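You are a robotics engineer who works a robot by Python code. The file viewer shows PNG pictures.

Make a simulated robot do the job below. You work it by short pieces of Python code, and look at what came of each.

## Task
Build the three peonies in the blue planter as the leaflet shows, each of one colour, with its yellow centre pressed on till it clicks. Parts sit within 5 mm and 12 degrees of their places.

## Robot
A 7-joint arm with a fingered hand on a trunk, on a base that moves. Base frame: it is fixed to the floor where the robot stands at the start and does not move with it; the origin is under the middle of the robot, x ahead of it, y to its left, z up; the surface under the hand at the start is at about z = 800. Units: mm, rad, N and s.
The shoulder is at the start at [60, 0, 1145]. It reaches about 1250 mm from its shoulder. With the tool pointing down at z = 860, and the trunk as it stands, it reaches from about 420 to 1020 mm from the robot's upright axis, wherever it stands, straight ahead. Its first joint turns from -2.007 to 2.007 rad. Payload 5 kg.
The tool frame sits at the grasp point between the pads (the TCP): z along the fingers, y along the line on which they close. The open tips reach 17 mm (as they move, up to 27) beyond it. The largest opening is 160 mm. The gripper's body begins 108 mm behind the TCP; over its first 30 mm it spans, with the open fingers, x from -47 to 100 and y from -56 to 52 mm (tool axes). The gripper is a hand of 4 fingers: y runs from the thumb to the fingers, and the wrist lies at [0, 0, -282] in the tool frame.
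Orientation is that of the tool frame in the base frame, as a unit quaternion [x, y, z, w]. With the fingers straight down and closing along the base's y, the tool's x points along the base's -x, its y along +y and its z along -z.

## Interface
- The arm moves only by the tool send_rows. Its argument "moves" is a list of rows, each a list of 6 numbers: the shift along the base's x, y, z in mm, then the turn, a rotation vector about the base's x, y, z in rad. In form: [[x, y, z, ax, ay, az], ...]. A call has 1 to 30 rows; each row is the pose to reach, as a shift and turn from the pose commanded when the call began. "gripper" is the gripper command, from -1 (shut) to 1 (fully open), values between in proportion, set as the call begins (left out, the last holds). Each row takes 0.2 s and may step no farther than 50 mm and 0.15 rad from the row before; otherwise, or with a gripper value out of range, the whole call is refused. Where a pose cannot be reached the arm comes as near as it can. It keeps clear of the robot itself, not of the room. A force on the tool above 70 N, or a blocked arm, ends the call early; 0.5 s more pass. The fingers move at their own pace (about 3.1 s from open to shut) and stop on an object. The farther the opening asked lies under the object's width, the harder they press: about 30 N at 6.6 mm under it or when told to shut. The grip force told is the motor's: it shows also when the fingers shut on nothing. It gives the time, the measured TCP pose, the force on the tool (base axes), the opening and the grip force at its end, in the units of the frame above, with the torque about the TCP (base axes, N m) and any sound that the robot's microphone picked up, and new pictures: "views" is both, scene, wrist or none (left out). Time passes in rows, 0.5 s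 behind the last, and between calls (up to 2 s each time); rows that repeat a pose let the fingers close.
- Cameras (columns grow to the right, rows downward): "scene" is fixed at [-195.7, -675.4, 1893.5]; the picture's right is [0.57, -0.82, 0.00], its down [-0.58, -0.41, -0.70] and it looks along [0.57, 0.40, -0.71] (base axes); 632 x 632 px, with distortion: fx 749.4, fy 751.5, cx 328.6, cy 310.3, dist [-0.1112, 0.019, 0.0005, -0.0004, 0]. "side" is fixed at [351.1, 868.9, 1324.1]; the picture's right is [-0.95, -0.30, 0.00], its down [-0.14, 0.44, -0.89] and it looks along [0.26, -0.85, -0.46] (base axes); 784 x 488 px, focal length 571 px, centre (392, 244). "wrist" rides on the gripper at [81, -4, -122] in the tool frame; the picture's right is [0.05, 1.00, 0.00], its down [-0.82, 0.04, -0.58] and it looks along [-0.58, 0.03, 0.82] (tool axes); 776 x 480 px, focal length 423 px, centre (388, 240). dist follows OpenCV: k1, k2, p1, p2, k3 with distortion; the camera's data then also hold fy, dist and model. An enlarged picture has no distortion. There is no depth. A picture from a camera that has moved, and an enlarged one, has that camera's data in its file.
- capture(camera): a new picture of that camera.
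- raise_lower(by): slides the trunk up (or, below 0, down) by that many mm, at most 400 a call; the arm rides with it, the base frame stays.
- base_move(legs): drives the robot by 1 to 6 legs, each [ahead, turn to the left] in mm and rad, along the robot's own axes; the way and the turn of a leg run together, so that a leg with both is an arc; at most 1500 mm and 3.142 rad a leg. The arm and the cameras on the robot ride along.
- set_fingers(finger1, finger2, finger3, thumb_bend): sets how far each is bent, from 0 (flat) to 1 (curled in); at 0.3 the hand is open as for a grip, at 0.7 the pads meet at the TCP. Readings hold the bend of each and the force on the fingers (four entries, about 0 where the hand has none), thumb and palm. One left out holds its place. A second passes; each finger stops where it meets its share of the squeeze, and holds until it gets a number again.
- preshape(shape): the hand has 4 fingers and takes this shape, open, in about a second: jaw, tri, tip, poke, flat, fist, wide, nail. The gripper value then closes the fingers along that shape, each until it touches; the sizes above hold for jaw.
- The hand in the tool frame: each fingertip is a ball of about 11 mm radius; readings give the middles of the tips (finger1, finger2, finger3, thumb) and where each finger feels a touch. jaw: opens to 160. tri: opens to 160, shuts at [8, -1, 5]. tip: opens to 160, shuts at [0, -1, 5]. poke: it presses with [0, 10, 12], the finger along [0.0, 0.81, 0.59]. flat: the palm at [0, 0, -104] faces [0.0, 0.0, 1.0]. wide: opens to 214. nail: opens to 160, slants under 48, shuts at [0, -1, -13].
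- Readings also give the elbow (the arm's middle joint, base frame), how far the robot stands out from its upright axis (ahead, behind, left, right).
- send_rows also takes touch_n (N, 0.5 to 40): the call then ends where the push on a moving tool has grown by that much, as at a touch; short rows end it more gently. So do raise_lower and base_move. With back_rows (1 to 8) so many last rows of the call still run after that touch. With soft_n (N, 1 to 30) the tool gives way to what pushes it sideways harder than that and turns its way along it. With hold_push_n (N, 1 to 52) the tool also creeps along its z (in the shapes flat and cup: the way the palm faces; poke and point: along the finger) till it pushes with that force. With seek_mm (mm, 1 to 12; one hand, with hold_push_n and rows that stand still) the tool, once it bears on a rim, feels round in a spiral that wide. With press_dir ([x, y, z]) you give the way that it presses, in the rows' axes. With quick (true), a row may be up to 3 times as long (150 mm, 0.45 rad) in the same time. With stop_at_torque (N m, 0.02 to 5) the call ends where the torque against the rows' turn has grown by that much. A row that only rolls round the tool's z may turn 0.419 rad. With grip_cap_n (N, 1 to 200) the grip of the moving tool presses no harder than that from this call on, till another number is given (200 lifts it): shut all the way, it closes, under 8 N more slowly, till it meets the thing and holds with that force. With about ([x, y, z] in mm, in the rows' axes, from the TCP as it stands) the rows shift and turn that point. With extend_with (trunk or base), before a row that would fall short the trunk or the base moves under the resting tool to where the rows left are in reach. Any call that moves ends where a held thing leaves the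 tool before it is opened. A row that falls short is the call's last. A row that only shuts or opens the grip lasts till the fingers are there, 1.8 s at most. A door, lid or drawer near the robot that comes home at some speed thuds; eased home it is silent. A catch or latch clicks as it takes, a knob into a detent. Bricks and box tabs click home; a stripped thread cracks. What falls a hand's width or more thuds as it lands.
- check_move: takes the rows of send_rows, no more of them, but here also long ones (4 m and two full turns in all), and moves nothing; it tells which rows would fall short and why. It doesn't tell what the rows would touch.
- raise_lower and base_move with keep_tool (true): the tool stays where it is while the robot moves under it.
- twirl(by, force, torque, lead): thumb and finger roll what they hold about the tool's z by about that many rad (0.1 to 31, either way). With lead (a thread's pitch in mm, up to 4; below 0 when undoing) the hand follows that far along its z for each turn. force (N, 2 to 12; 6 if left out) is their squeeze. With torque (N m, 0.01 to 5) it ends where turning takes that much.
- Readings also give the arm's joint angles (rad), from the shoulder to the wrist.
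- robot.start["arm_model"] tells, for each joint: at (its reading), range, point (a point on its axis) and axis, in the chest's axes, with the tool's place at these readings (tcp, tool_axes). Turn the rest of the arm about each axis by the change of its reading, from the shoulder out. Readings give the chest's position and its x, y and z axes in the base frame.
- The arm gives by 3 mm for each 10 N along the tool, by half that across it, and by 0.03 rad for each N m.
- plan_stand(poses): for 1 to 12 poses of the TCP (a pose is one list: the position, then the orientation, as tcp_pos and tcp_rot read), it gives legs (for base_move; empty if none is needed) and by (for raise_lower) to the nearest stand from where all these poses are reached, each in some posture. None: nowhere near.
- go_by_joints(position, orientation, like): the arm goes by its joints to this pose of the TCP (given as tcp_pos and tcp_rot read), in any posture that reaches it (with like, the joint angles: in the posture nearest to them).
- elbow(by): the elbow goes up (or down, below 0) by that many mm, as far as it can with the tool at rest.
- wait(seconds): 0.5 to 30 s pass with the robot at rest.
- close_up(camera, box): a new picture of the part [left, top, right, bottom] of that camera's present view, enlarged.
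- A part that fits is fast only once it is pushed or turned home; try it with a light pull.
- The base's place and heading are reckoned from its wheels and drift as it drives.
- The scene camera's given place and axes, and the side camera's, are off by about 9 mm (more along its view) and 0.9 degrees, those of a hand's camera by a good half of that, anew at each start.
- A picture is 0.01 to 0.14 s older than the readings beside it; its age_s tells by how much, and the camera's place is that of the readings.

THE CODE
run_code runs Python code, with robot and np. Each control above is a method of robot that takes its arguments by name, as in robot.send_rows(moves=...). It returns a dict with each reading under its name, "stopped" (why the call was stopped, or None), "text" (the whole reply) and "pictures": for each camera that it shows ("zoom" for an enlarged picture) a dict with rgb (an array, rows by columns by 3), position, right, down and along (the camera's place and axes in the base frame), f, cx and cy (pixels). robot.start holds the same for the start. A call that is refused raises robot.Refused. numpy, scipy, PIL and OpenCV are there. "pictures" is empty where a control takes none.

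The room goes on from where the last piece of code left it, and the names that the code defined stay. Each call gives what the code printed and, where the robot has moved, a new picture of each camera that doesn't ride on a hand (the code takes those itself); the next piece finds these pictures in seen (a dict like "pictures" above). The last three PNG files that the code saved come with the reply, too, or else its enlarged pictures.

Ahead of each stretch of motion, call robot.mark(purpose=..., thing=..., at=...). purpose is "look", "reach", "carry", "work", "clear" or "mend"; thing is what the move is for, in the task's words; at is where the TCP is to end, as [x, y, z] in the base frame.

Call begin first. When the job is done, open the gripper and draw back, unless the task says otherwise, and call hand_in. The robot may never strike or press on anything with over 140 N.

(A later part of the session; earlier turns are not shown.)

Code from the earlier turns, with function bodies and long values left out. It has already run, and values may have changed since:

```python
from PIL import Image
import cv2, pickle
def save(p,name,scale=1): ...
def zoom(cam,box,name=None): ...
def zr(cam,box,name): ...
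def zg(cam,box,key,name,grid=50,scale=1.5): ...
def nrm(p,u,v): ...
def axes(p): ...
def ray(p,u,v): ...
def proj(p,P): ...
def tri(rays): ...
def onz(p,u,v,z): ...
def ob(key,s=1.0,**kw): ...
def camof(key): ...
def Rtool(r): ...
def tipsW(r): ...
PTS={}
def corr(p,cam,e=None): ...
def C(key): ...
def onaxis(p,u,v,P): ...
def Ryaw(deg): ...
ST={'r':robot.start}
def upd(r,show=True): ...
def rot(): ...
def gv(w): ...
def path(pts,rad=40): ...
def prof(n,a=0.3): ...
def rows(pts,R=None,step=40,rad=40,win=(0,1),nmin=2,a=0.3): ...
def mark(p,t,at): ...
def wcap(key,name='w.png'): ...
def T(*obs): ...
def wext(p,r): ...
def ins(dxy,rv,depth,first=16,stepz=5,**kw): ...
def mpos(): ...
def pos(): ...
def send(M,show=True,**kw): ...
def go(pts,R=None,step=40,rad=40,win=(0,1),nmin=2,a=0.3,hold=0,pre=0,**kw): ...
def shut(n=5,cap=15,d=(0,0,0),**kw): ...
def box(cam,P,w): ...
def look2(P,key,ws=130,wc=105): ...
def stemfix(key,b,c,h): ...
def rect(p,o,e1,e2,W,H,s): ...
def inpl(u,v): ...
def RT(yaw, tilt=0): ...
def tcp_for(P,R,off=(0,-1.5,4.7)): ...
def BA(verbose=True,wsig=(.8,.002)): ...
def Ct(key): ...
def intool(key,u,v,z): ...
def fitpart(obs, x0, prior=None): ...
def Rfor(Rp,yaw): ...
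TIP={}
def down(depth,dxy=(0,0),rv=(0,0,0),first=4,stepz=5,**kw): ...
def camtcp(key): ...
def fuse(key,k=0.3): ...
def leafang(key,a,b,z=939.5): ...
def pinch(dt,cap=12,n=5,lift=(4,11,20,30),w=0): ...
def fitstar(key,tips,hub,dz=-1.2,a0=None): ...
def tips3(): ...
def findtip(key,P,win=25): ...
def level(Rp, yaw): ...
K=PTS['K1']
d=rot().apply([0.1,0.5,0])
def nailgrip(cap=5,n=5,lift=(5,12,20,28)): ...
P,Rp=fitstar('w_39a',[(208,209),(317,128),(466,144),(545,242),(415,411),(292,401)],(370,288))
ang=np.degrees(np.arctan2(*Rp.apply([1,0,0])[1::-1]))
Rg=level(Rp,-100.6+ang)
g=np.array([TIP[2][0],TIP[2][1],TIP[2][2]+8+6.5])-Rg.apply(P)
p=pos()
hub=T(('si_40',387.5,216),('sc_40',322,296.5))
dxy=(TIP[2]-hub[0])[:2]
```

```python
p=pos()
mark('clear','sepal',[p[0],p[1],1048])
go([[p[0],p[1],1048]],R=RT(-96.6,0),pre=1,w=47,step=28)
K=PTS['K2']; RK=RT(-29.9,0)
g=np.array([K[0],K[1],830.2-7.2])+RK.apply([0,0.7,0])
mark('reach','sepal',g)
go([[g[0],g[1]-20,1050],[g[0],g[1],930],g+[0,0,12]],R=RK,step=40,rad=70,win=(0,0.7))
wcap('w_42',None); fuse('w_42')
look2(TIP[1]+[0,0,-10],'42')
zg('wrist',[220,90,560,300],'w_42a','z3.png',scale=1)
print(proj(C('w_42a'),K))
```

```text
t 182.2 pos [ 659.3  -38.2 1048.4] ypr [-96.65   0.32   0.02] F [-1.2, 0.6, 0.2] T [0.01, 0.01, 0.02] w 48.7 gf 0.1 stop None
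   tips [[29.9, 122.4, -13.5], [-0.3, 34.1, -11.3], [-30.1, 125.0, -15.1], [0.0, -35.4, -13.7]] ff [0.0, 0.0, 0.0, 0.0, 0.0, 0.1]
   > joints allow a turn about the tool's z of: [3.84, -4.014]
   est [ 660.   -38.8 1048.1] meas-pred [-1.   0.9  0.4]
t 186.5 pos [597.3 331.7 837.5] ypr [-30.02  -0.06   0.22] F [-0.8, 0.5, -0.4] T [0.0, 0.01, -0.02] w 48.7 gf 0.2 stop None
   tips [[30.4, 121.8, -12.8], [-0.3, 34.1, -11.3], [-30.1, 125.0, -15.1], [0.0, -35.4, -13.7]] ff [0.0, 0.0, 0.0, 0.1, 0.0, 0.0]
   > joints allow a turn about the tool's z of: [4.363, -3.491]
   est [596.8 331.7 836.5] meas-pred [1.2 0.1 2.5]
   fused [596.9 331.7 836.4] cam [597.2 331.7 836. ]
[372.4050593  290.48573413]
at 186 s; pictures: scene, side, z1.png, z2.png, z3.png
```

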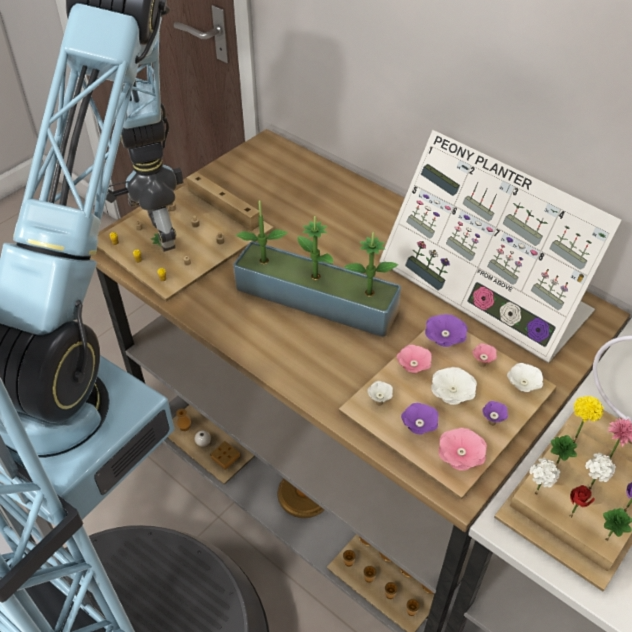

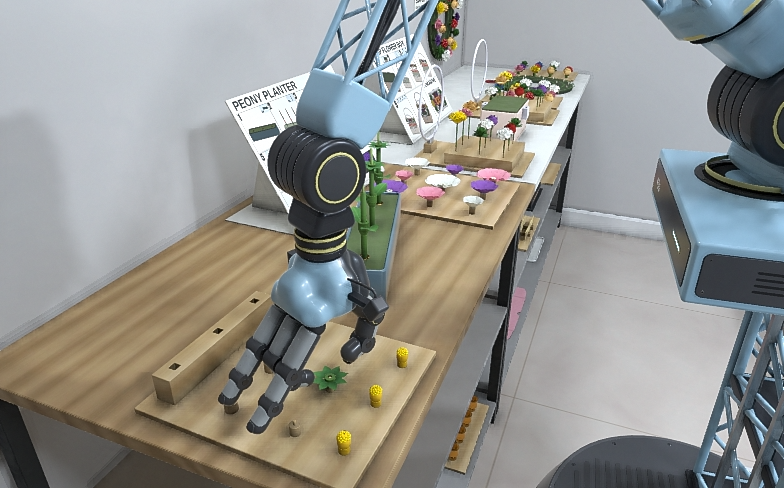

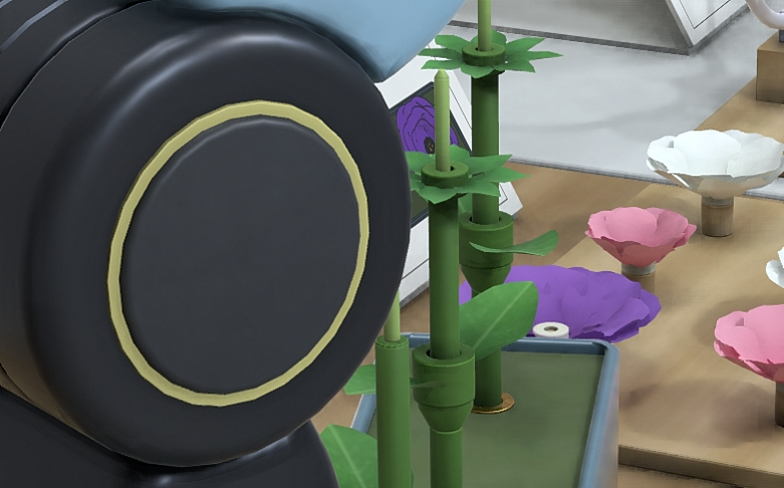

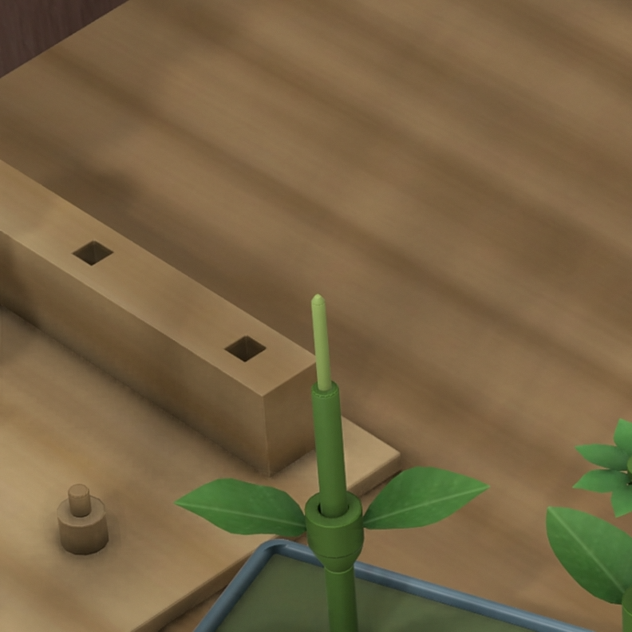

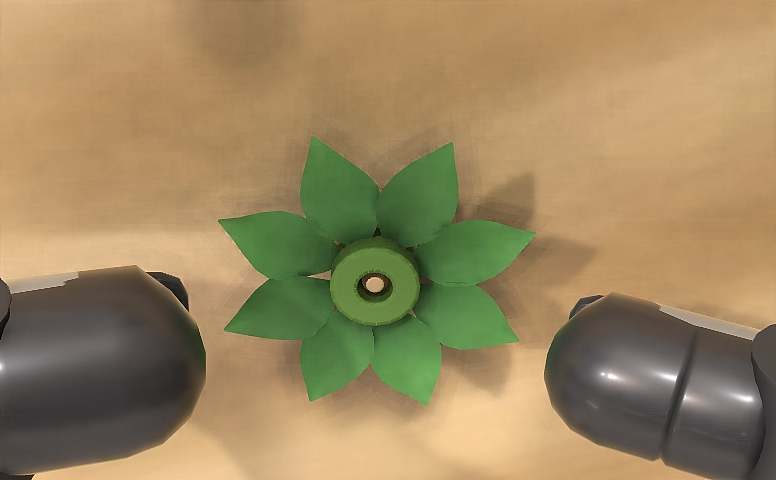

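```python
P,Rp=fitstar('w_42a',[(218,220),(313,135),(453,142),(536,233),(518,342),(428,405),(309,402),(223,330)],(374.5,287))
d=rot().apply([P[0]*0.7,(P[1]+0.7)*0.7,0]); dz=(P[2]+ (pos()[2]-830.2))/2+7.2; print(d,dz)
send([[d[0],d[1],-dz*0.4],[d[0],d[1],-dz*0.85],[d[0],d[1],-dz]])
nailgrip(lift=(5,12,22))
assert 31<ST['r']['gripper_width']<38
TIP[1]=T(('si_41',341.5,315),('sc_42',318,294.5))[0]; print(TIP[1])
P=np.array([-0.2,-0.7,-5.6]); Rg=RT(-100.6,0.6)
g=np.array([TIP[1][0],TIP[1][1],TIP[1][2]+8+6.5])-Rg.apply(P); print(g)
p=pos(); mark('carry','sepal',[g[0],g[1],986])
go([[p[0],p[1]-20,g[2]+26],[g[0],g[1],g[2]+26],g],R=Rg,step=38,rad=80,win=(0.1,0.9))
wcap('w_43',None)
look2(TIP[1]+[0,0,5],'43')
zg('wrist',[220,110,560,320],'w_43a','z3.png',scale=1)
print(proj(C('si_43'),TIP[1]),proj(C('sc_43'),TIP[1]))
```

```text
P [ 1.4 -0.6  5.8] axis [ 0.008  0.006 -1.   ] x [1.    0.    0.008] world axis [-0.005  0.005  1.   ] [-0.1 -0.2  0.   0.2 -0.3 -0.2  0.2  0.1  0.6 -0.5 -1.2  0.5  0.4 -0.2  0.1  0.   0.3  0.1] [0.321 0.082 0.554 0.011 0.007 0.018]
[-0.83165026  0.53081922  0.00118922] 13.190092120608897
t 187.5 pos [596.1 332.6 822. ] ypr [-30.02  -0.06   0.22] F [-0.8, 0.0, -0.1] T [-0.01, -0.02, 0.02] w 48.7 gf 0.1 stop None
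   tips [[30.4, 121.8, -12.8], [-0.3, 34.1, -11.3], [-30.1, 125.0, -15.1], [0.0, -35.4, -13.7]] ff [0.0, 0.0, 0.1, 0.0, 0.1, 0.0]
   > joints allow a turn about the tool's z of: [4.363, -3.491]
   est [596.1 332.4 822.8] meas-pred [ 0.   0.4 -1.2]
t 189.4 pos [595.3 332.8 844.6] ypr [-30.02  -0.06   0.22] F [0.4, -0.2, 0.3] T [-0.02, 0.05, 0.02] w 34.6 gf 5.0 stop None
   tips [[30.1, 102.8, 0.3], [-0.4, 26.0, -12.2], [-30.3, 105.2, -1.5], [1.0, -29.5, -13.6]] ff [0.0, 4.6, 0.0, 0.0, 4.1, 0.0]
   > touch: [-, [0.3, 22.0, -3.9], -, [-0.4, -22.3, -3.6]]
   > joints allow a turn about the tool's z of: [4.363, -3.491]
   est [595.8 332.5 844.7] meas-pred [-0.8  0.4 -0.2]
[ 636.9   73.8 1022.1]
[ 637.68244857   73.85704091 1031.0076373 ]
t 192.9 pos [ 635.4   71.1 1030.3] ypr [-100.55   -0.25    0.06] F [-0.7, -0.8, -0.7] T [0.0, -0.01, 0.01] w 34.0 gf 5.0 stop None
   tips [[30.6, 100.3, 2.7], [-0.4, 26.0, -12.2], [-29.7, 99.7, 2.4], [1.0, -29.5, -13.6]] ff [0.1, 7.4, 0.0, 0.1, 7.1, 0.0]
   > touch: [-, [-0.6, 22.5, -3.6], -, [0.2, -20.7, -4.5]]
   > joints allow a turn about the tool's z of: [3.665, -4.189]
   est [ 636.3   71.1 1030.6] meas-pred [-2.3 -2.8 -0.7]
[389.38980132 260.65682557] [318.08740959 330.8625592 ]
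at 193 s; pictures: scene, side, z1.png, z2.png, z3.png
```

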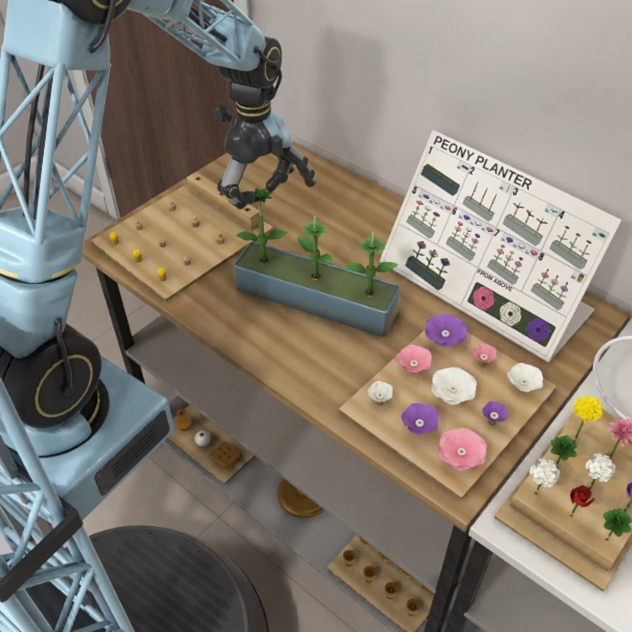

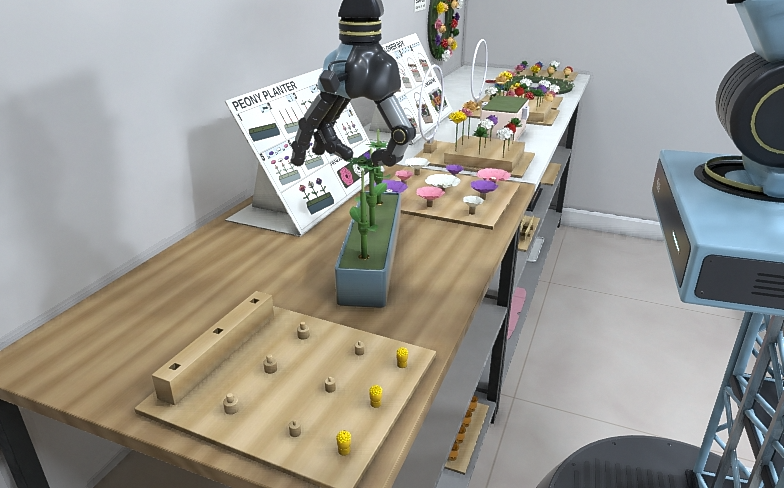

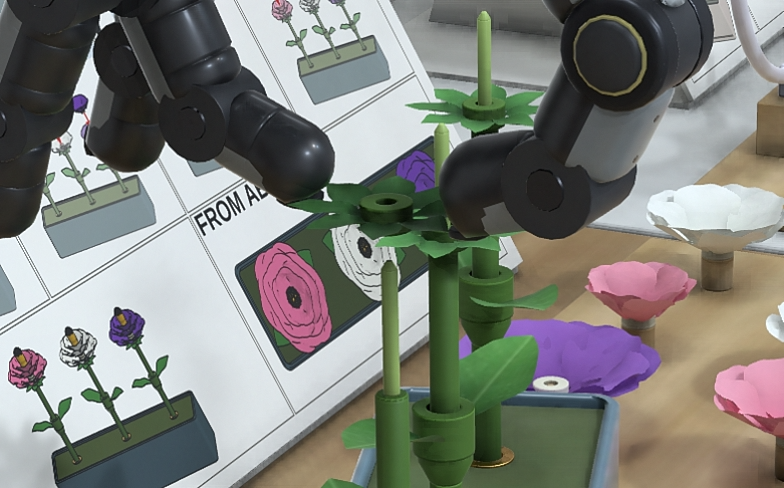

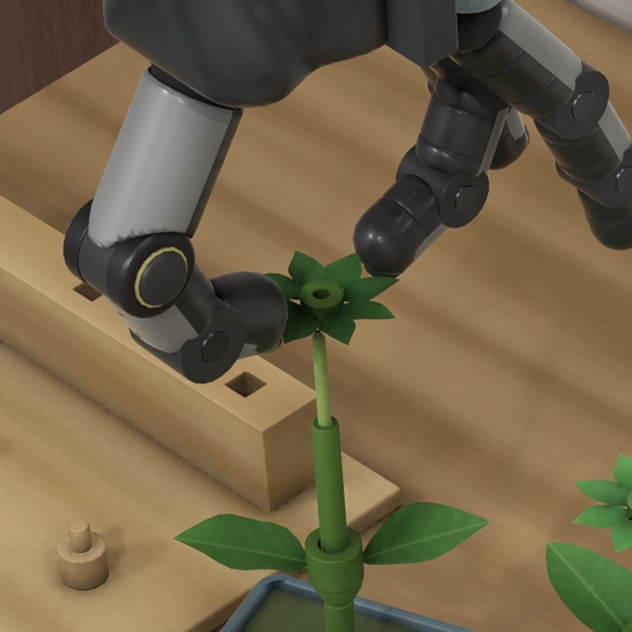

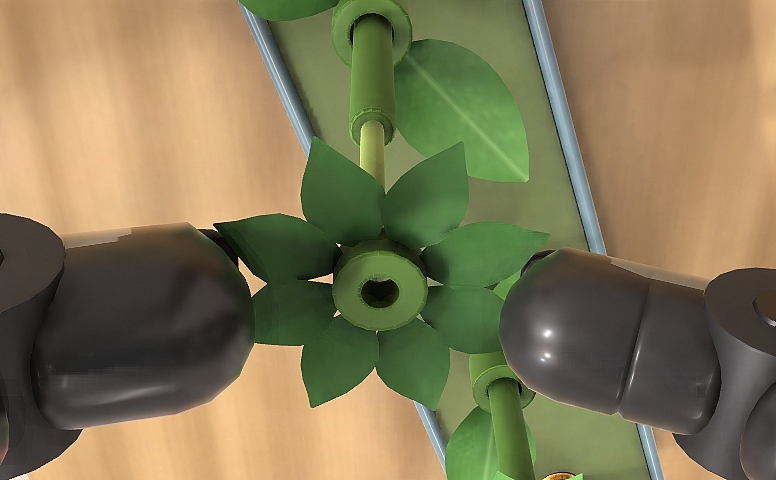

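```python
hub=T(('si_43',386.5,201.5),('sc_43',321.5,293.5)); print(hub)
dxy=(TIP[1]-hub[0])[:2]; print(dxy); assert np.abs(dxy).max()<3
down(hub[0][2]-991+4,dxy=dxy,first=3,stepz=4,touch_n=2.5)
look2(TIP[1]+[0,0,-20],'44')
```

```text
(array([ 637.9,   71.9, 1037.2]), array([0.21, 0.21]))
[-1.   1.9]
t 196.0 pos [635.8  74.1 987.5] ypr [-100.55   -0.41    0.04] F [0.3, -0.3, 1.4] T [0.03, 0.01, 0.01] w 34.5 gf 5.0 stop stopped in row 13: the force on the tool changed by as much as was asked; the commanded pose now lies on the row's line, as far along as the tool got
   tips [[30.6, 100.3, 2.7], [-0.1, 28.1, -11.8], [-29.7, 99.7, 2.4], [0.7, -29.8, -13.3]] ff [0.0, 8.6, 0.0, 0.0, 8.1, 0.0]
   > touch: [-, [-0.3, 22.2, -2.5], -, [-0.3, -21.2, -3.8]]
   > joints allow a turn about the tool's z of: [3.665, -4.189]
   > stopped in row 13: the force on the tool changed by as much as was asked; the commanded pose now lies on the row's line, as far along as the tool got
   est [635.5  73.4 987.5] meas-pred [0.5 1.1 7.1]
went [ -0.8   2.3 -43.1]
at 196 s; pictures: scene, side, z1.png, z2.png
```

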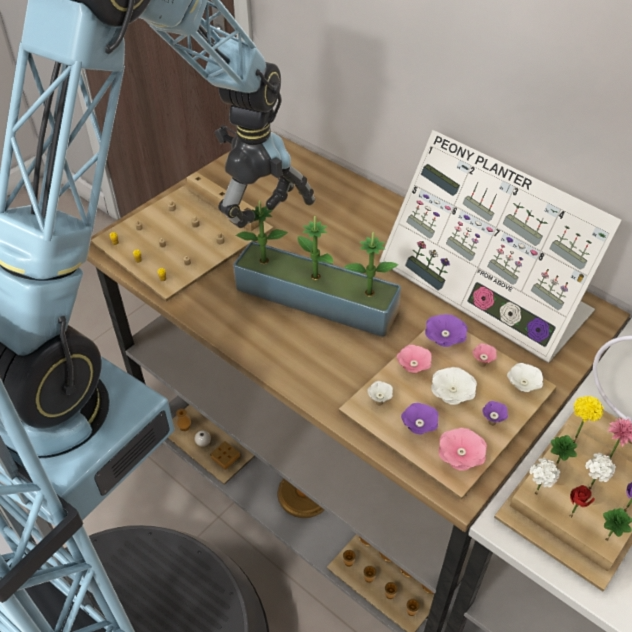

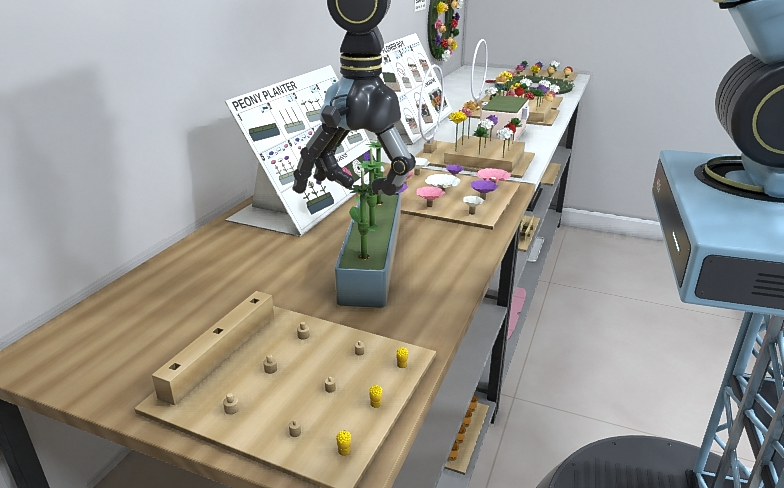

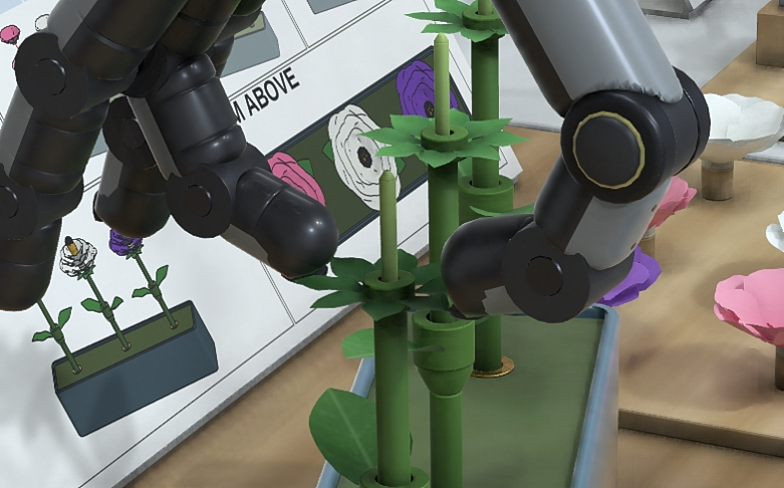

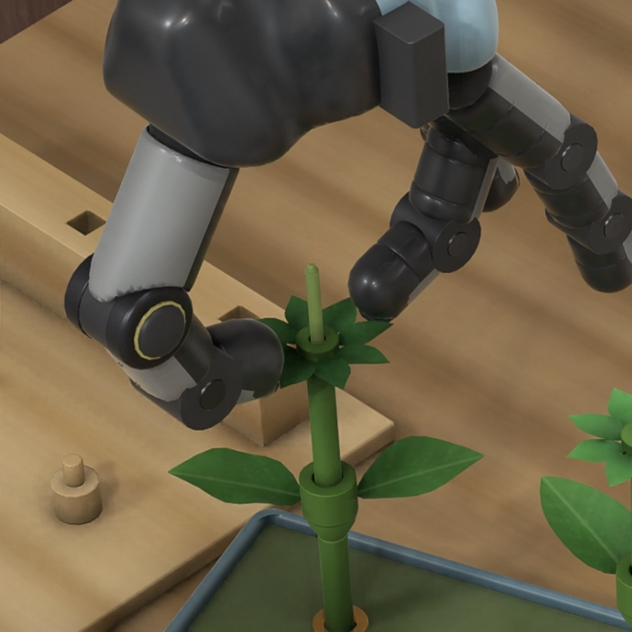

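```python
def onplane(key,u,v,P):
    o,d=ray(C(key),u,v); n=P-o; n[2]=0; n/=np.linalg.norm(n); Q=o+d*np.dot(P-o,n)/np.dot(d,n); return np.linalg.norm((Q-P)[:2]).round(1),(Q[2]-P[2]).round(1)
zg('side',[385,160,470,212],'si_pa','z1.png',scale=1)
zg('side',[440,165,510,220],'si_pb','z2.png',scale=1)
ims=[]
for n,k,dz in [('WL','w_a',8),('VL','w_b',8),('PM','w_b',12),('PS','w_b',12),('VS','w_a',12)]:
    im=rect(C(k),PTS[n]+[0,0,dz],np.array([-0.117,-0.993,0]),np.array([0.993,-0.117,0]),400,400,4)
    im=np.ascontiguousarray(im)
    for r in (20,30,40): cv2.circle(im,(200,200),r*4,(0,0,0),1)
    ims.append(im)
im=rect(C('sc_p3'),PTS['WM']+[0,0,12],np.array([-0.117,-0.993,0]),np.array([0.993,-0.117,0]),400,400,4); ims.append(im)
Image.fromarray(np.vstack([np.hstack(ims[:3]),np.hstack(ims[3:])])).save('z3.png')
```

```text
at 196 s; pictures: z1.png, z2.png, z3.png
```

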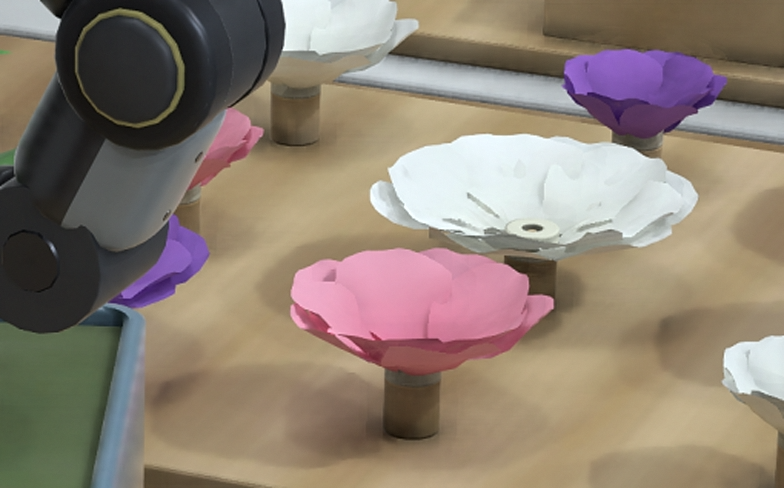

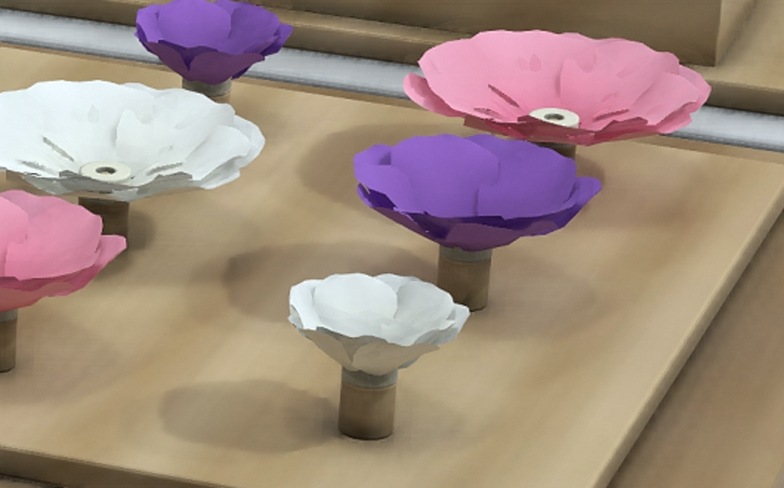

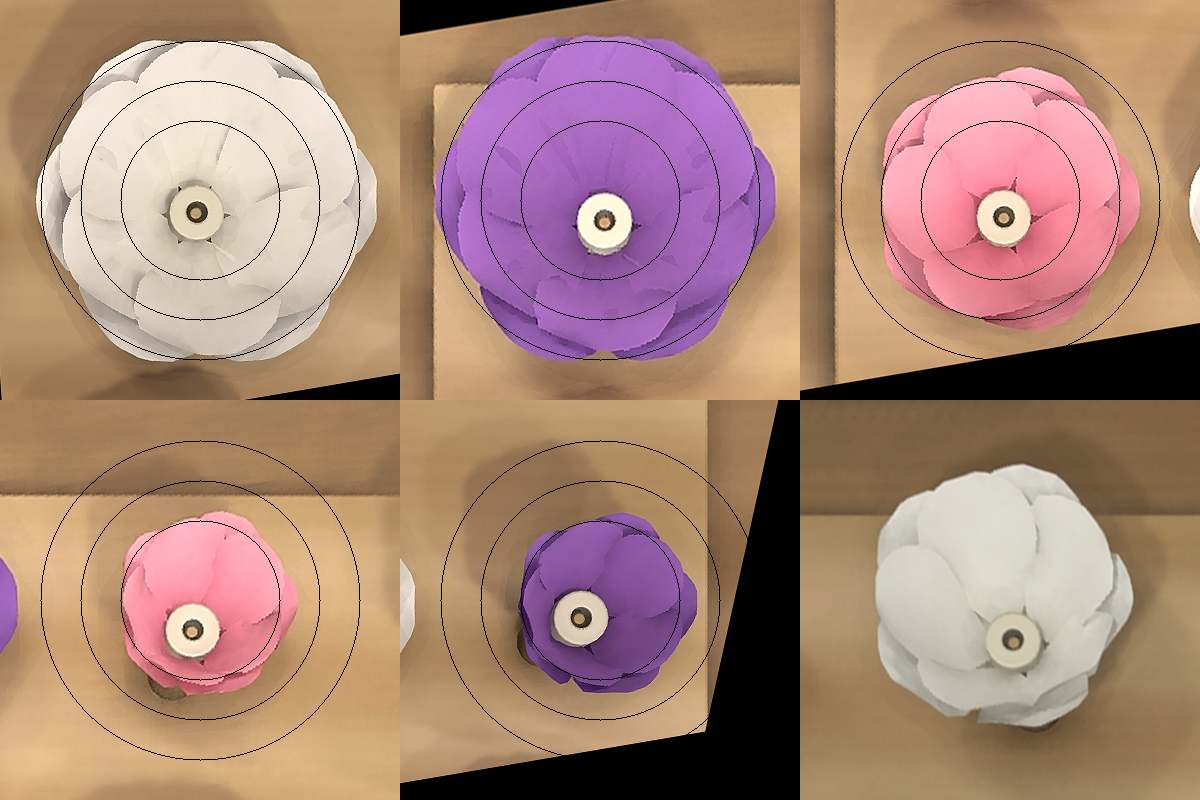

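```python
for k,n,pp in [('si_pa','WL',[(370,195),(698,197),(388,168),(668,175)]),('si_pa','PM',[(554,303),(291,315),(291,292),(528,280)]),('si_pb','WS',[(471,313),(289,318),(290,292),(452,297)]),('si_pb','PL',[(404,82),(711,90),(420,58)]),('si_pb','VM',[(602,186),(355,190),(354,162)])]:
    print(n,[tuple(float(x) for x in onplane(k,u,v,PTS[n])) for u,v in pp])
# rim heights by the near and far rim edges
for k,n,far,near in [('si_pa','WL',(535,134),(525,253)),('si_pa','PM',(420,249),(410,341)),('si_pb','WS',(375,274),(368,338))]:
    for dz in (8,10,12,14,16,18):
        z=PTS[n][2]+dz; a,b=onz(C(k),*far,z),onz(C(k),*near,z); print(n,dz,np.linalg.norm((a-PTS[n])[:2]).round(1),np.linalg.norm((b-PTS[n])[:2]).round(1))
```

```text
WL [(42.4, 7.0), (41.8, 10.0), (38.0, 14.6), (33.8, 15.7)]
PM [(33.3, 13.4), (30.5, 8.0), (30.6, 14.1), (26.7, 19.2)]
WS [(23.3, 11.6), (21.0, 7.1), (21.1, 14.1), (18.3, 15.5)]
PL [(41.7, 6.9), (41.5, 10.8), (37.9, 14.2)]
VM [(33.6, 14.3), (29.7, 8.5), (30.5, 16.3)]
WL 8 47.1 38.6
WL 10 41.7 43.6
WL 12 36.3 48.7
WL 14 30.9 53.7
WL 16 25.5 58.8
WL 18 20.1 63.8
PM 8 46.3 14.0
PM 10 41.3 18.8
PM 12 36.2 23.6
PM 14 31.2 28.4
PM 16 26.1 33.2
PM 18 21.1 38.0
WS 8 29.9 11.5
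WS 10 25.0 16.2
WS 12 20.1 20.8
WS 14 15.3 25.5
WS 16 10.4 30.2
WS 18 5.5 34.9
at 196 s; pictures: none, as the robot has not moved
```

```python
RAD={'L':42.5,'M':33.5,'S':23.5}; RIM={'L':9,'M':13.5,'S':12}
LEFT=['VL','WL','PL','VM','WM','PM','VS','WS','PS']
ln=np.array([-0.8611,0.1038,0.4977]); lp=np.array([818,-395,843.2])
pa=np.array([637.5,74]); pe=np.array([684.3,-150.8])-pa; pe/=np.linalg.norm(pe); pn=np.array([-pe[1],pe[0]])
def clear_pt(Q,r,me,left):
    best=(999,'')
    for n in left:
        if n==me: continue
        c=PTS[n]; dr=np.linalg.norm(Q[:2]-c[:2])-RAD[n[1]]; dz=Q[2]-(c[2]+RIM[n[1]]+2)
        d=np.hypot(max(dr,0),max(dz,0))-r if (dr>0 or dz>0) else -r+max(dr,dz)
        best=min(best,(d,n))
    best=min(best,((Q-lp)@ln-r,'leaflet'))
    a=(Q[:2]-pa)@pe-115; b=(Q[:2]-pa)@pn
    d=np.linalg.norm([max(abs(a)-158,0),max(abs(b)-41,0),max(Q[2]-874,0)])-r
    return min(best,(d,'planter'))
def handpts(w,shape='tip',crept=False):
    h=w/2+11
    if shape=='tip':
        S=[((0,h-1,6),11),((0,h+5,10),8),((0,-h-1,4),12.5),((0,-h-6,12),8),((0,h+15,-14),14),((0,-h-10,-18),16),((0,h+25,-45),16),((0,-h-27,-55),19)]
    else:
        S=[((0,h-1,-12),11),((0,-h-1,-13.5),12.5),((0,h+22,-16),15),((0,-h-23,-15),17),((0,h+33,-47),16),((0,-h-42,-50),19)]
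    for x in (-30,30): S+= [((x,100,3),11),((x,92,-22),14)] if crept else [((x,124,-14),11),((x,108,-35),14)]
    S+=[((85,-4,-125),25),((-50,0,-130),15)]
    return S
def scan(me,left,w,zt,shape='tip',tilt=1.5,dirs=range(-180,180,6)):
    out=[]
    for a in dirs:
        R=RT(a-90,tilt); c=np.array([PTS[me][0],PTS[me][1],zt])
        v=[min(clear_pt(c+R.apply(q),r,me,left) for q,r in handpts(w,shape,cr)) for cr in (False,True)]
        out.append((a,v[0],v[1]))
    return out
def show(me,left,w,zt,**k):
    print(me,' '.join(f"{a}:{o[0]:.0f}/{c[0]:.0f}" for a,o,c in scan(me,left,w,zt,**k) if o[0]>3))
left=list(LEFT)
for me in ['VL','WL','PL']: show(me,LEFT,95,839.7+5)
print()
for me in ['VL','WL','PL']:
    show(me,left,95,839.7+5); left.remove(me)
for me in ['VM','WM','PM']: show(me,left,77,844+5)
left=['VS','WS','PS']
for me in left: show(me,left,48,843-3,shape='nail',tilt=0)
```

```text
VL -162:5/-13 -156:8/-13 -150:9/-9 -144:9/-8 -138:9/-8 -132:9/-8 -126:9/-8 -120:6/-12 -78:3/-12 -72:7/-12 -66:13/-6 -60:15/3 -54:8/12 36:4/10 42:10/14 48:16/16 54:10/10 138:3/-11 144:7/-13 150:4/-13
WL -162:5/-13 -156:8/-13 -150:9/-9 -144:9/-8 -138:9/-8 -132:7/-8 -60:5/-13 -54:5/-8 -48:5/0 -42:5/-8 -36:5/-13 18:4/-12 24:9/-9 30:9/-8 36:9/-8 42:9/-8 48:9/-10 54:3/-13 114:5/-13 120:6/-8 126:6/2 132:7/-1 138:6/-11 144:6/-13 150:4/-13
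PL -174:4/4 -168:7/7 -162:12/12 -156:15/15 -150:14/14 -144:13/13 -138:13/13 -132:7/7 -60:9/9 -54:15/15 -48:21/10 -42:21/-1 -36:14/-11 -30:9/-12 -24:7/-12 -18:4/-12 6:4/-12 12:7/-12 18:9/-12 24:9/-9 30:9/-8 36:9/-8 42:9/-8 48:9/-10 54:3/-13 114:5/-13 120:11/-7 126:17/2 132:23/11 138:23/20 144:17/17 150:11/11 156:7/7 162:4/4

VL -162:5/-13 -156:8/-13 -150:9/-9 -144:9/-8 -138:9/-8 -132:9/-8 -126:9/-8 -120:6/-12 -78:3/-12 -72:7/-12 -66:13/-6 -60:15/3 -54:8/12 36:4/10 42:10/14 48:16/16 54:10/10 138:3/-11 144:7/-13 150:4/-13
WL -162:5/-13 -156:8/-13 -150:9/-9 -144:9/-8 -138:9/-8 -132:7/-8 -60:5/-13 -54:5/-8 -48:5/0 -42:5/-8 -36:5/-13 18:4/-12 24:9/-9 30:14/1 36:13/9 42:14/-1 48:9/-10 54:3/-13 114:5/-13 120:6/-8 126:6/2 132:7/-1 138:6/-11 144:6/-13 150:4/-13
PL -174:4/4 -168:7/7 -162:12/12 -156:18/18 -150:24/24 -144:19/19 -138:13/13 -132:7/7 -60:9/9 -54:15/15 -48:21/10 -42:21/-1 -36:14/-11 -30:9/-12 -24:7/-12 -18:4/-12 6:4/-12 12:7/-12 18:9/-12 24:15/-9 30:23/1 36:21/8 42:15/-1 48:9/-10 54:3/-13 114:5/-13 120:11/-7 126:17/2 132:23/11 138:23/20 144:17/17 150:11/11 156:7/7 162:4/4
VM -180:45/45 -174:40/40 -168:36/36 -162:33/33 -156:30/30 -150:29/29 -144:28/28 -138:25/25 -132:20/20 -126:15/15 -120:11/11 -114:7/7 -108:5/5 -90:3/3 -84:5/5 -78:8/5 -72:10/-2 -66:10/-4 -60:10/-3 -54:10/3 -48:11/10 -42:10/2 -36:10/-3 -30:10/-4 -24:10/-1 -18:15/6 -12:25/16 -6:24/13 0:14/3 6:9/-5 12:9/-8 18:9/-8 24:9/-8 30:9/-6 36:9/-1 42:9/-8 48:9/-8 54:9/-8 60:9/-8 66:8/-7 72:5/-7 78:3/-7 90:3/-7 96:6/-7 102:9/-7 108:12/-7 114:16/-5 120:22/3 126:27/12 132:33/21 138:38/30 144:40/38 150:43/43 156:47/47 162:51/51 168:55/55 174:50/50
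WM -180:10/-7 -174:11/-7 -168:11/-7 -162:13/-7 -156:18/-7 -150:25/2 -144:30/12 -138:25/22 -132:20/20 -126:15/15 -120:11/11 -114:8/8 -108:5/5 -84:5/5 -78:8/8 -72:11/11 -66:16/16 -60:16/20 -54:10/15 -48:4/10 36:5/11 42:11/10 48:19/2 54:16/-6 60:11/-7 66:8/-7 72:5/-7 78:3/-7 90:3/-7 96:6/-7 102:8/-7 108:12/-7 114:16/-6 120:21/2 126:27/11 132:32/10 138:23/-0 144:16/-7 150:12/-7 156:11/-7 162:11/-7 168:10/-7 174:9/-4
PM -180:10/-7 -174:9/-7 -168:9/-8 -162:9/-8 -156:9/-8 -150:9/-6 -144:9/-1 -138:9/-8 -132:9/-8 -126:9/-8 -120:9/-8 -114:10/-3 -108:17/6 -102:25/17 -96:29/27 -90:26/24 -84:23/14 -78:14/5 -72:10/-2 -66:10/-4 -60:10/-3 -54:10/3 -48:11/10 -42:10/2 -36:10/-3 -30:10/-4 -24:10/-1 -18:12/6 -12:11/11 -6:10/10 0:11/11 6:13/13 12:15/15 18:19/19 24:20/23 30:8/15 96:8/8 102:20/18 108:31/27 114:42/37 120:40/30 126:38/20 132:31/9 138:23/-1 144:17/-7 150:12/-7 156:11/-7 162:11/-7 168:10/-7 174:9/-5
VS -180:52/52 -174:48/48 -168:44/44 -162:40/40 -156:38/38 -150:36/36 -144:36/36 -138:37/37 -132:38/38 -126:41/41 -120:45/45 -114:49/49 -108:54/54 -102:59/59 -96:65/65 -90:71/71 -84:77/77 -78:83/83 -72:89/89 -66:94/94 -60:95/95 -54:90/96 -48:84/91 -42:80/82 -36:76/72 -30:72/62 -24:62/52 -18:51/43 -12:41/33 -6:29/23 0:16/13 6:4/4 66:8/7 72:20/16 78:33/27 84:44/36 90:47/46 96:43/56 102:43/65 108:47/70 114:50/72 120:44/68 126:42/65 132:44/65 138:49/67 144:57/72 150:67/78 156:75/75 162:69/69 168:63/63 174:58/58
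WS -180:89/89 -174:83/83 -168:78/78 -162:74/74 -156:72/72 -150:71/71 -144:71/71 -138:73/73 -132:77/77 -126:81/81 -120:87/87 -114:85/90 -108:73/82 -102:62/75 -96:53/69 -90:47/66 -84:43/65 -78:43/66 -72:47/70 -66:50/72 -60:44/68 -54:42/65 -48:44/65 -42:49/67 -36:57/72 -30:64/78 -24:59/82 -18:57/80 -12:58/74 -6:59/66 0:47/58 6:37/53 12:29/50 18:27/50 24:30/54 30:37/59 36:33/56 42:27/51 48:28/50 54:33/52 60:40/56 66:48/62 72:57/69 78:68/77 84:79/85 90:90/94 96:98/98 102:96/96 108:94/94 114:94/94 120:95/95 126:97/97 132:100/100 138:104/104 144:108/108 150:107/107 156:108/108 162:110/110 168:103/103 174:96/96
PS -180:16/13 -174:4/4 -114:8/7 -108:20/16 -102:33/27 -96:44/36 -90:55/46 -84:47/43 -78:37/35 -72:27/28 -66:19/21 -60:11/15 -54:4/10 42:6/11 48:13/17 54:21/23 60:30/30 66:40/37 72:50/46 78:59/54 84:64/63 90:64/71 96:66/77 102:67/75 108:65/70 114:64/65 120:61/61 126:57/57 132:53/53 138:50/50 144:47/47 150:45/45 156:42/42 162:41/41 168:40/33 174:29/23
at 196 s; pictures: none, as the robot has not moved
```

```python
p=pos()
mark('clear','sepal',[p[0],p[1],1056])
go([[p[0],p[1],1056]],R=RT(-98,0),pre=1,w=47,step=28)
V=PTS['VL']; RV=RT(-38,1.3)
g=tcp_for([V[0],V[1],V[2]+8.7],RV,off=(0,-1.2,5.2))
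mark('reach','large purple petals',g)
upd(robot.preshape(shape='tip'))
go([[g[0]-10,g[1]+10,1060],[g[0],g[1],940],g+[0,0,24]],R=RV,w=96,step=40,rad=70,win=(0,0.7))
wcap('w_45'); fuse('w_45')
zg('scene',box('scene',V+[0,0,10],105),'sc_45','z1.png',scale=1)
zg('wrist',[200,80,580,315],'w_45a','z3.png',scale=1)
print(proj(C('w_45a'),V))
```

```text
t 198.5 pos [ 636.7   75.3 1054.8] ypr [-98.03  -0.15  -0.17] F [-0.1, 0.8, -0.7] T [-0.01, 0.04, 0.02] w 47.7 gf 0.0 stop None
   tips [[30.1, 123.9, -15.0], [-0.2, 34.2, -11.4], [-29.8, 122.4, -13.6], [0.0, -36.3, -13.2]] ff [0.0, 0.1, 0.0, 0.1, 0.1, 0.1]
   > joints allow a turn about the tool's z of: [3.665, -4.189]
   est [ 635.9   74.1 1055.6] meas-pred [ 1.2  1.9 -1.2]
t 199.4 pos [ 636.6   75.2 1054.4] ypr [-98.03   0.01  -0.16] F [0.0, -0.1, -0.1] T [-0.01, -0.04, 0.03] w 157.5 gf 0.1 stop None
   tips [[30.1, 123.9, -15.0], [0.5, 86.7, 7.2], [-29.8, 122.4, -13.6], [0.3, -88.3, 5.9]] ff [0.0, 0.0, 0.0, 0.0, 0.1, 0.0]
t 203.7 pos [ 709.9 -307.2  867.6] ypr [-37.91  -0.7    0.97] F [0.0, -0.4, 0.2] T [-0.03, 0.04, 0.01] w 96.6 gf 0.1 stop None
   tips [[30.1, 125.6, -15.6], [0.7, 58.1, 5.9], [-30.5, 123.8, -15.3], [0.0, -61.6, 3.7]] ff [0.0, 0.0, 0.0, 0.1, 0.1, 0.0]
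   > joints allow a turn about the tool's z of: [5.061, -2.443]
   est [ 710.2 -308.2  868. ] meas-pred [-0.6  2.4 -1. ]
   fused [ 710.4 -308.   868.2] cam [ 711.  -307.7  868.5]
[362.85310058 203.34444321]
at 204 s; pictures: scene, side, w.png, z1.png, z3.png
```

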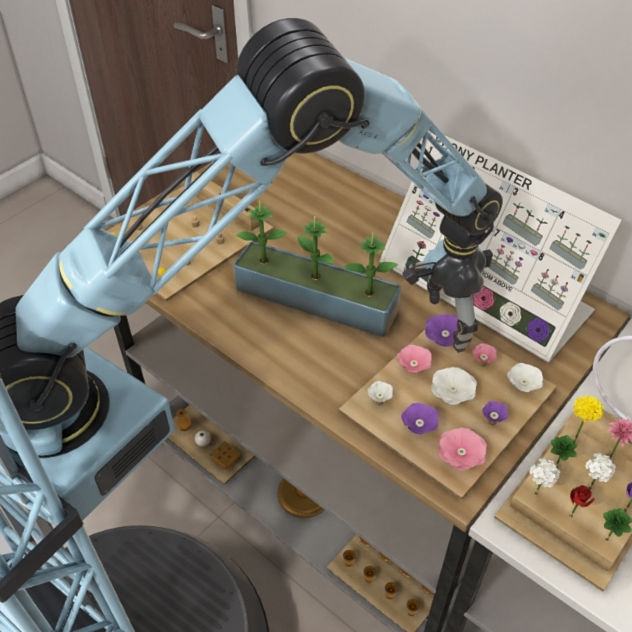

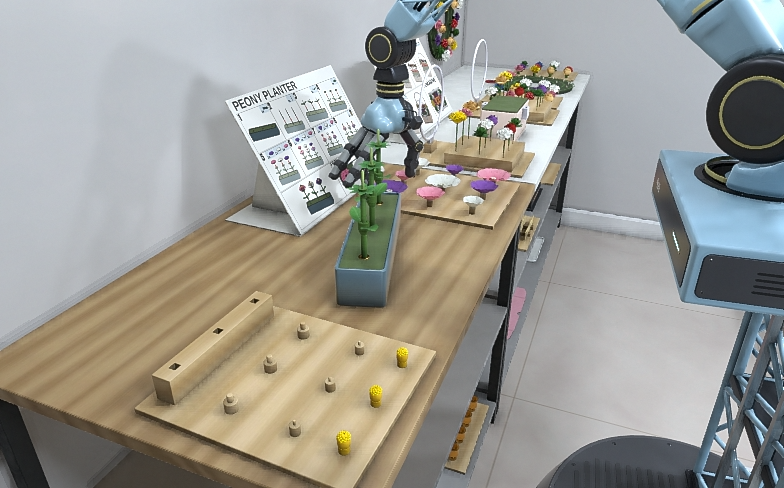

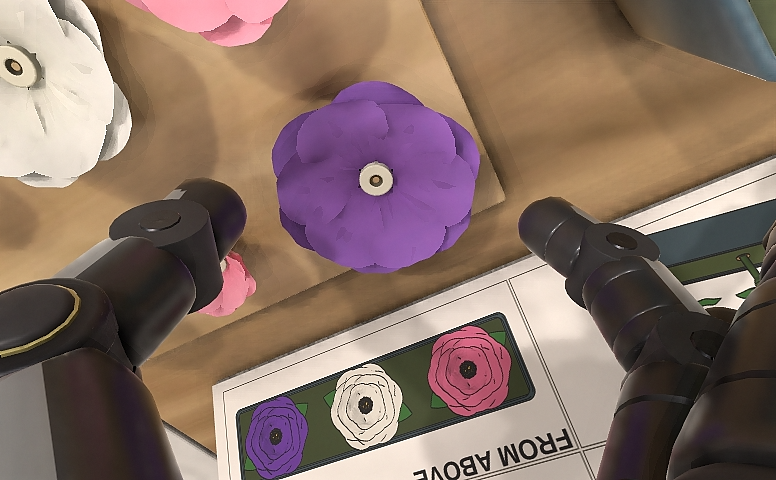

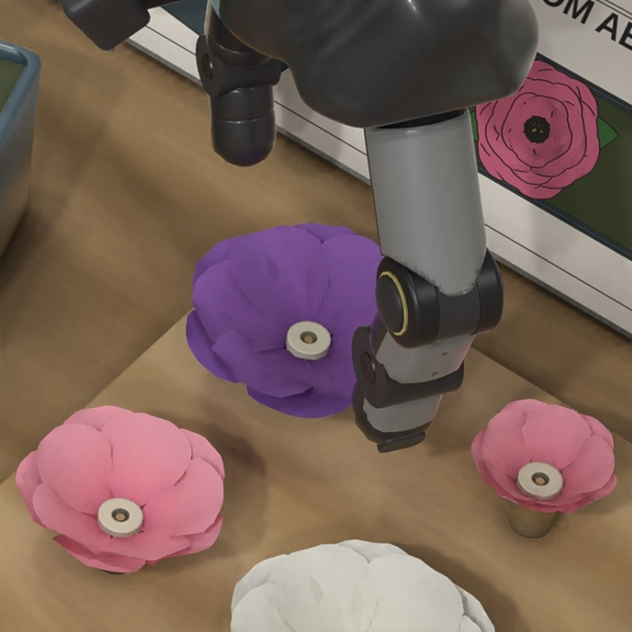

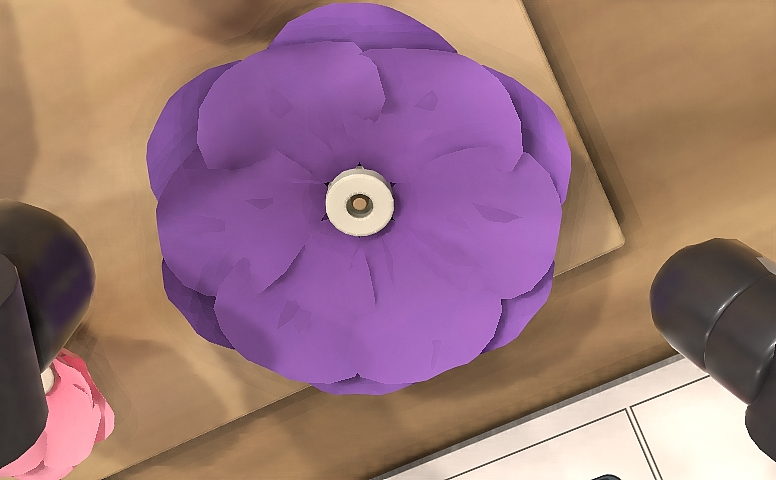

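```python
ob('w_45a',VL=(359.5,204.5))
def hubtool(key,u,v,zw):
    # hub in the tool frame, for a hub at world height zw
    c=Ct(key); o,d=ray(c,u,v); R=rot(); ow=pos()+R.apply(o); dw=R.apply(d); t=(zw-ow[2])/dw[2]; return o+t*d, ow+t*dw
Pt,Pw=hubtool('w_45a',359.5,204.5,V[2]); print(Pt,Pw)
g=tcp_for([Pw[0],Pw[1],V[2]+9.2],RV,off=(0,-1.5,4.9)); print(g)
go([[g[0],g[1],g[2]+12],g],R=RV,step=12)
send([[0,0,0]],w=0,grip_cap_n=5)
wcap('w_46',None)
zg('scene',box('scene',V+[0,0,10],105),'sc_46','z1.png',scale=1)
zg('wrist',[200,110,580,345],'w_46a','z3.png',scale=1)
```

```text
[-1.00857042 -3.9981289  37.42490832] [ 709.18995095 -311.17385962  830.65889076]
[ 710.04476365 -310.07974925  844.79166055]
t 204.5 pos [ 710.2 -309.8  843.3] ypr [-37.91  -0.7    0.97] F [-0.4, 0.0, -0.1] T [0.04, 0.02, 0.01] w 96.6 gf 0.1 stop None
   tips [[30.1, 125.6, -15.6], [0.7, 58.1, 5.9], [-30.5, 123.8, -15.3], [0.0, -61.6, 3.7]] ff [0.0, 0.1, 0.0, 0.0, 0.0, 0.0]
   > joints allow a turn about the tool's z of: [5.061, -2.443]
   est [ 710.1 -310.   844.3] meas-pred [ 0.2  0.3 -1.5]
t 206.4 pos [ 710.4 -309.5  843.5] ypr [-37.91  -0.77   0.83] F [0.2, 0.3, -0.3] T [0.01, -0.02, 0.0] w 75.5 gf 5.0 stop None
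   tips [[30.4, 113.0, -6.0], [0.7, 45.9, 6.0], [-30.0, 113.0, -5.9], [0.8, -53.1, 4.1]] ff [0.0, 4.6, 0.1, 0.1, 3.8, 0.0]
   > mean force: [0.2, 0.23, 0.02]
   > touch: [-, [-1.0, 38.2, 5.8], -, [1.1, -41.4, 6.4]]
   > joints allow a turn about the tool's z of: [5.061, -2.443]
   est [ 710.2 -309.8  844. ] meas-pred [ 0.3  0.5 -0.8]
at 206 s; pictures: scene, side, z1.png, z3.png
```

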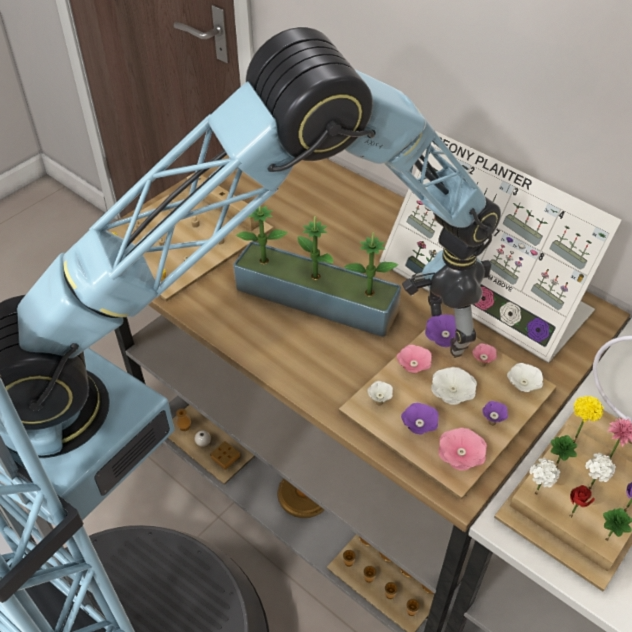

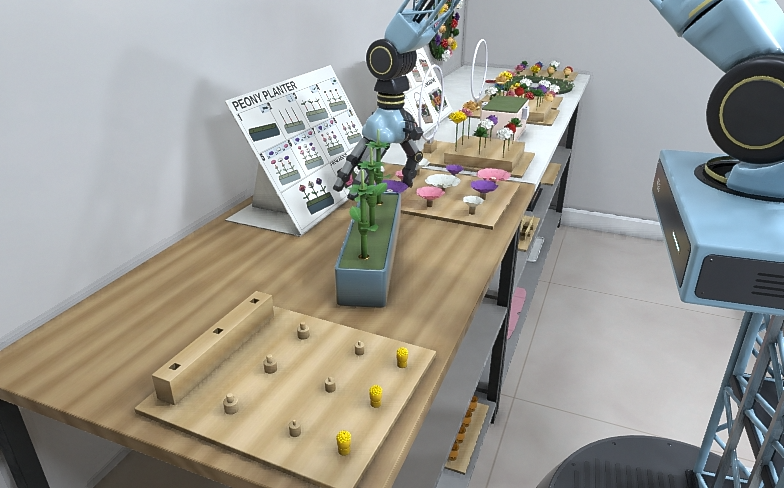

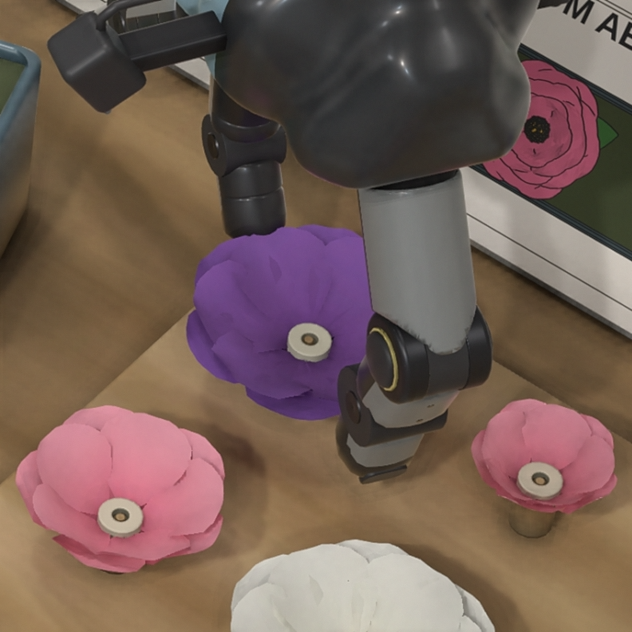

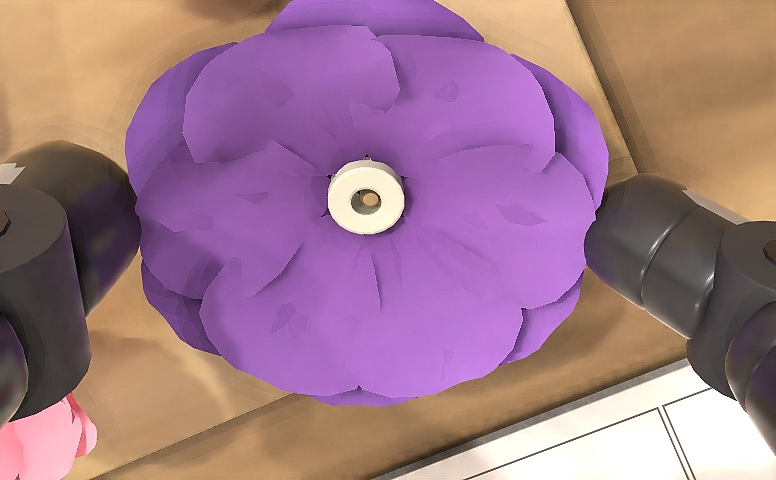

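```python
send([[0,0,4],[0,0,11],[0,0,20],[0,0,26]])
wcap('w_47',None)
zg('scene',box('scene',V+[0,0,30],105),'sc_47','z1.png',scale=1)
zg('side',box('side',V+[0,0,30],130),'si_47','z2.png',scale=1)
zg('wrist',[200,110,580,345],'w_47a','z3.png',scale=1)
```

```text
t 207.7 pos [ 709.4 -311.3  871.4] ypr [-37.91  -0.77   0.83] F [-0.6, 0.0, 0.2] T [-0.04, 0.01, 0.03] w 75.5 gf 5.2 stop None
   tips [[30.0, 100.4, 1.9], [0.7, 45.9, 6.0], [-30.5, 99.9, 2.3], [0.8, -53.1, 4.1]] ff [0.0, 4.2, 0.1, 0.0, 4.3, 0.1]
   > touch: [-, [-0.6, 36.3, 6.9], -, [0.8, -42.1, 6.1]]
   > joints allow a turn about the tool's z of: [5.061, -2.443]
   est [ 709.9 -310.3  870.5] meas-pred [-0.8 -1.5  1.4]
at 208 s; pictures: scene, side, z1.png, z2.png, z3.png
```

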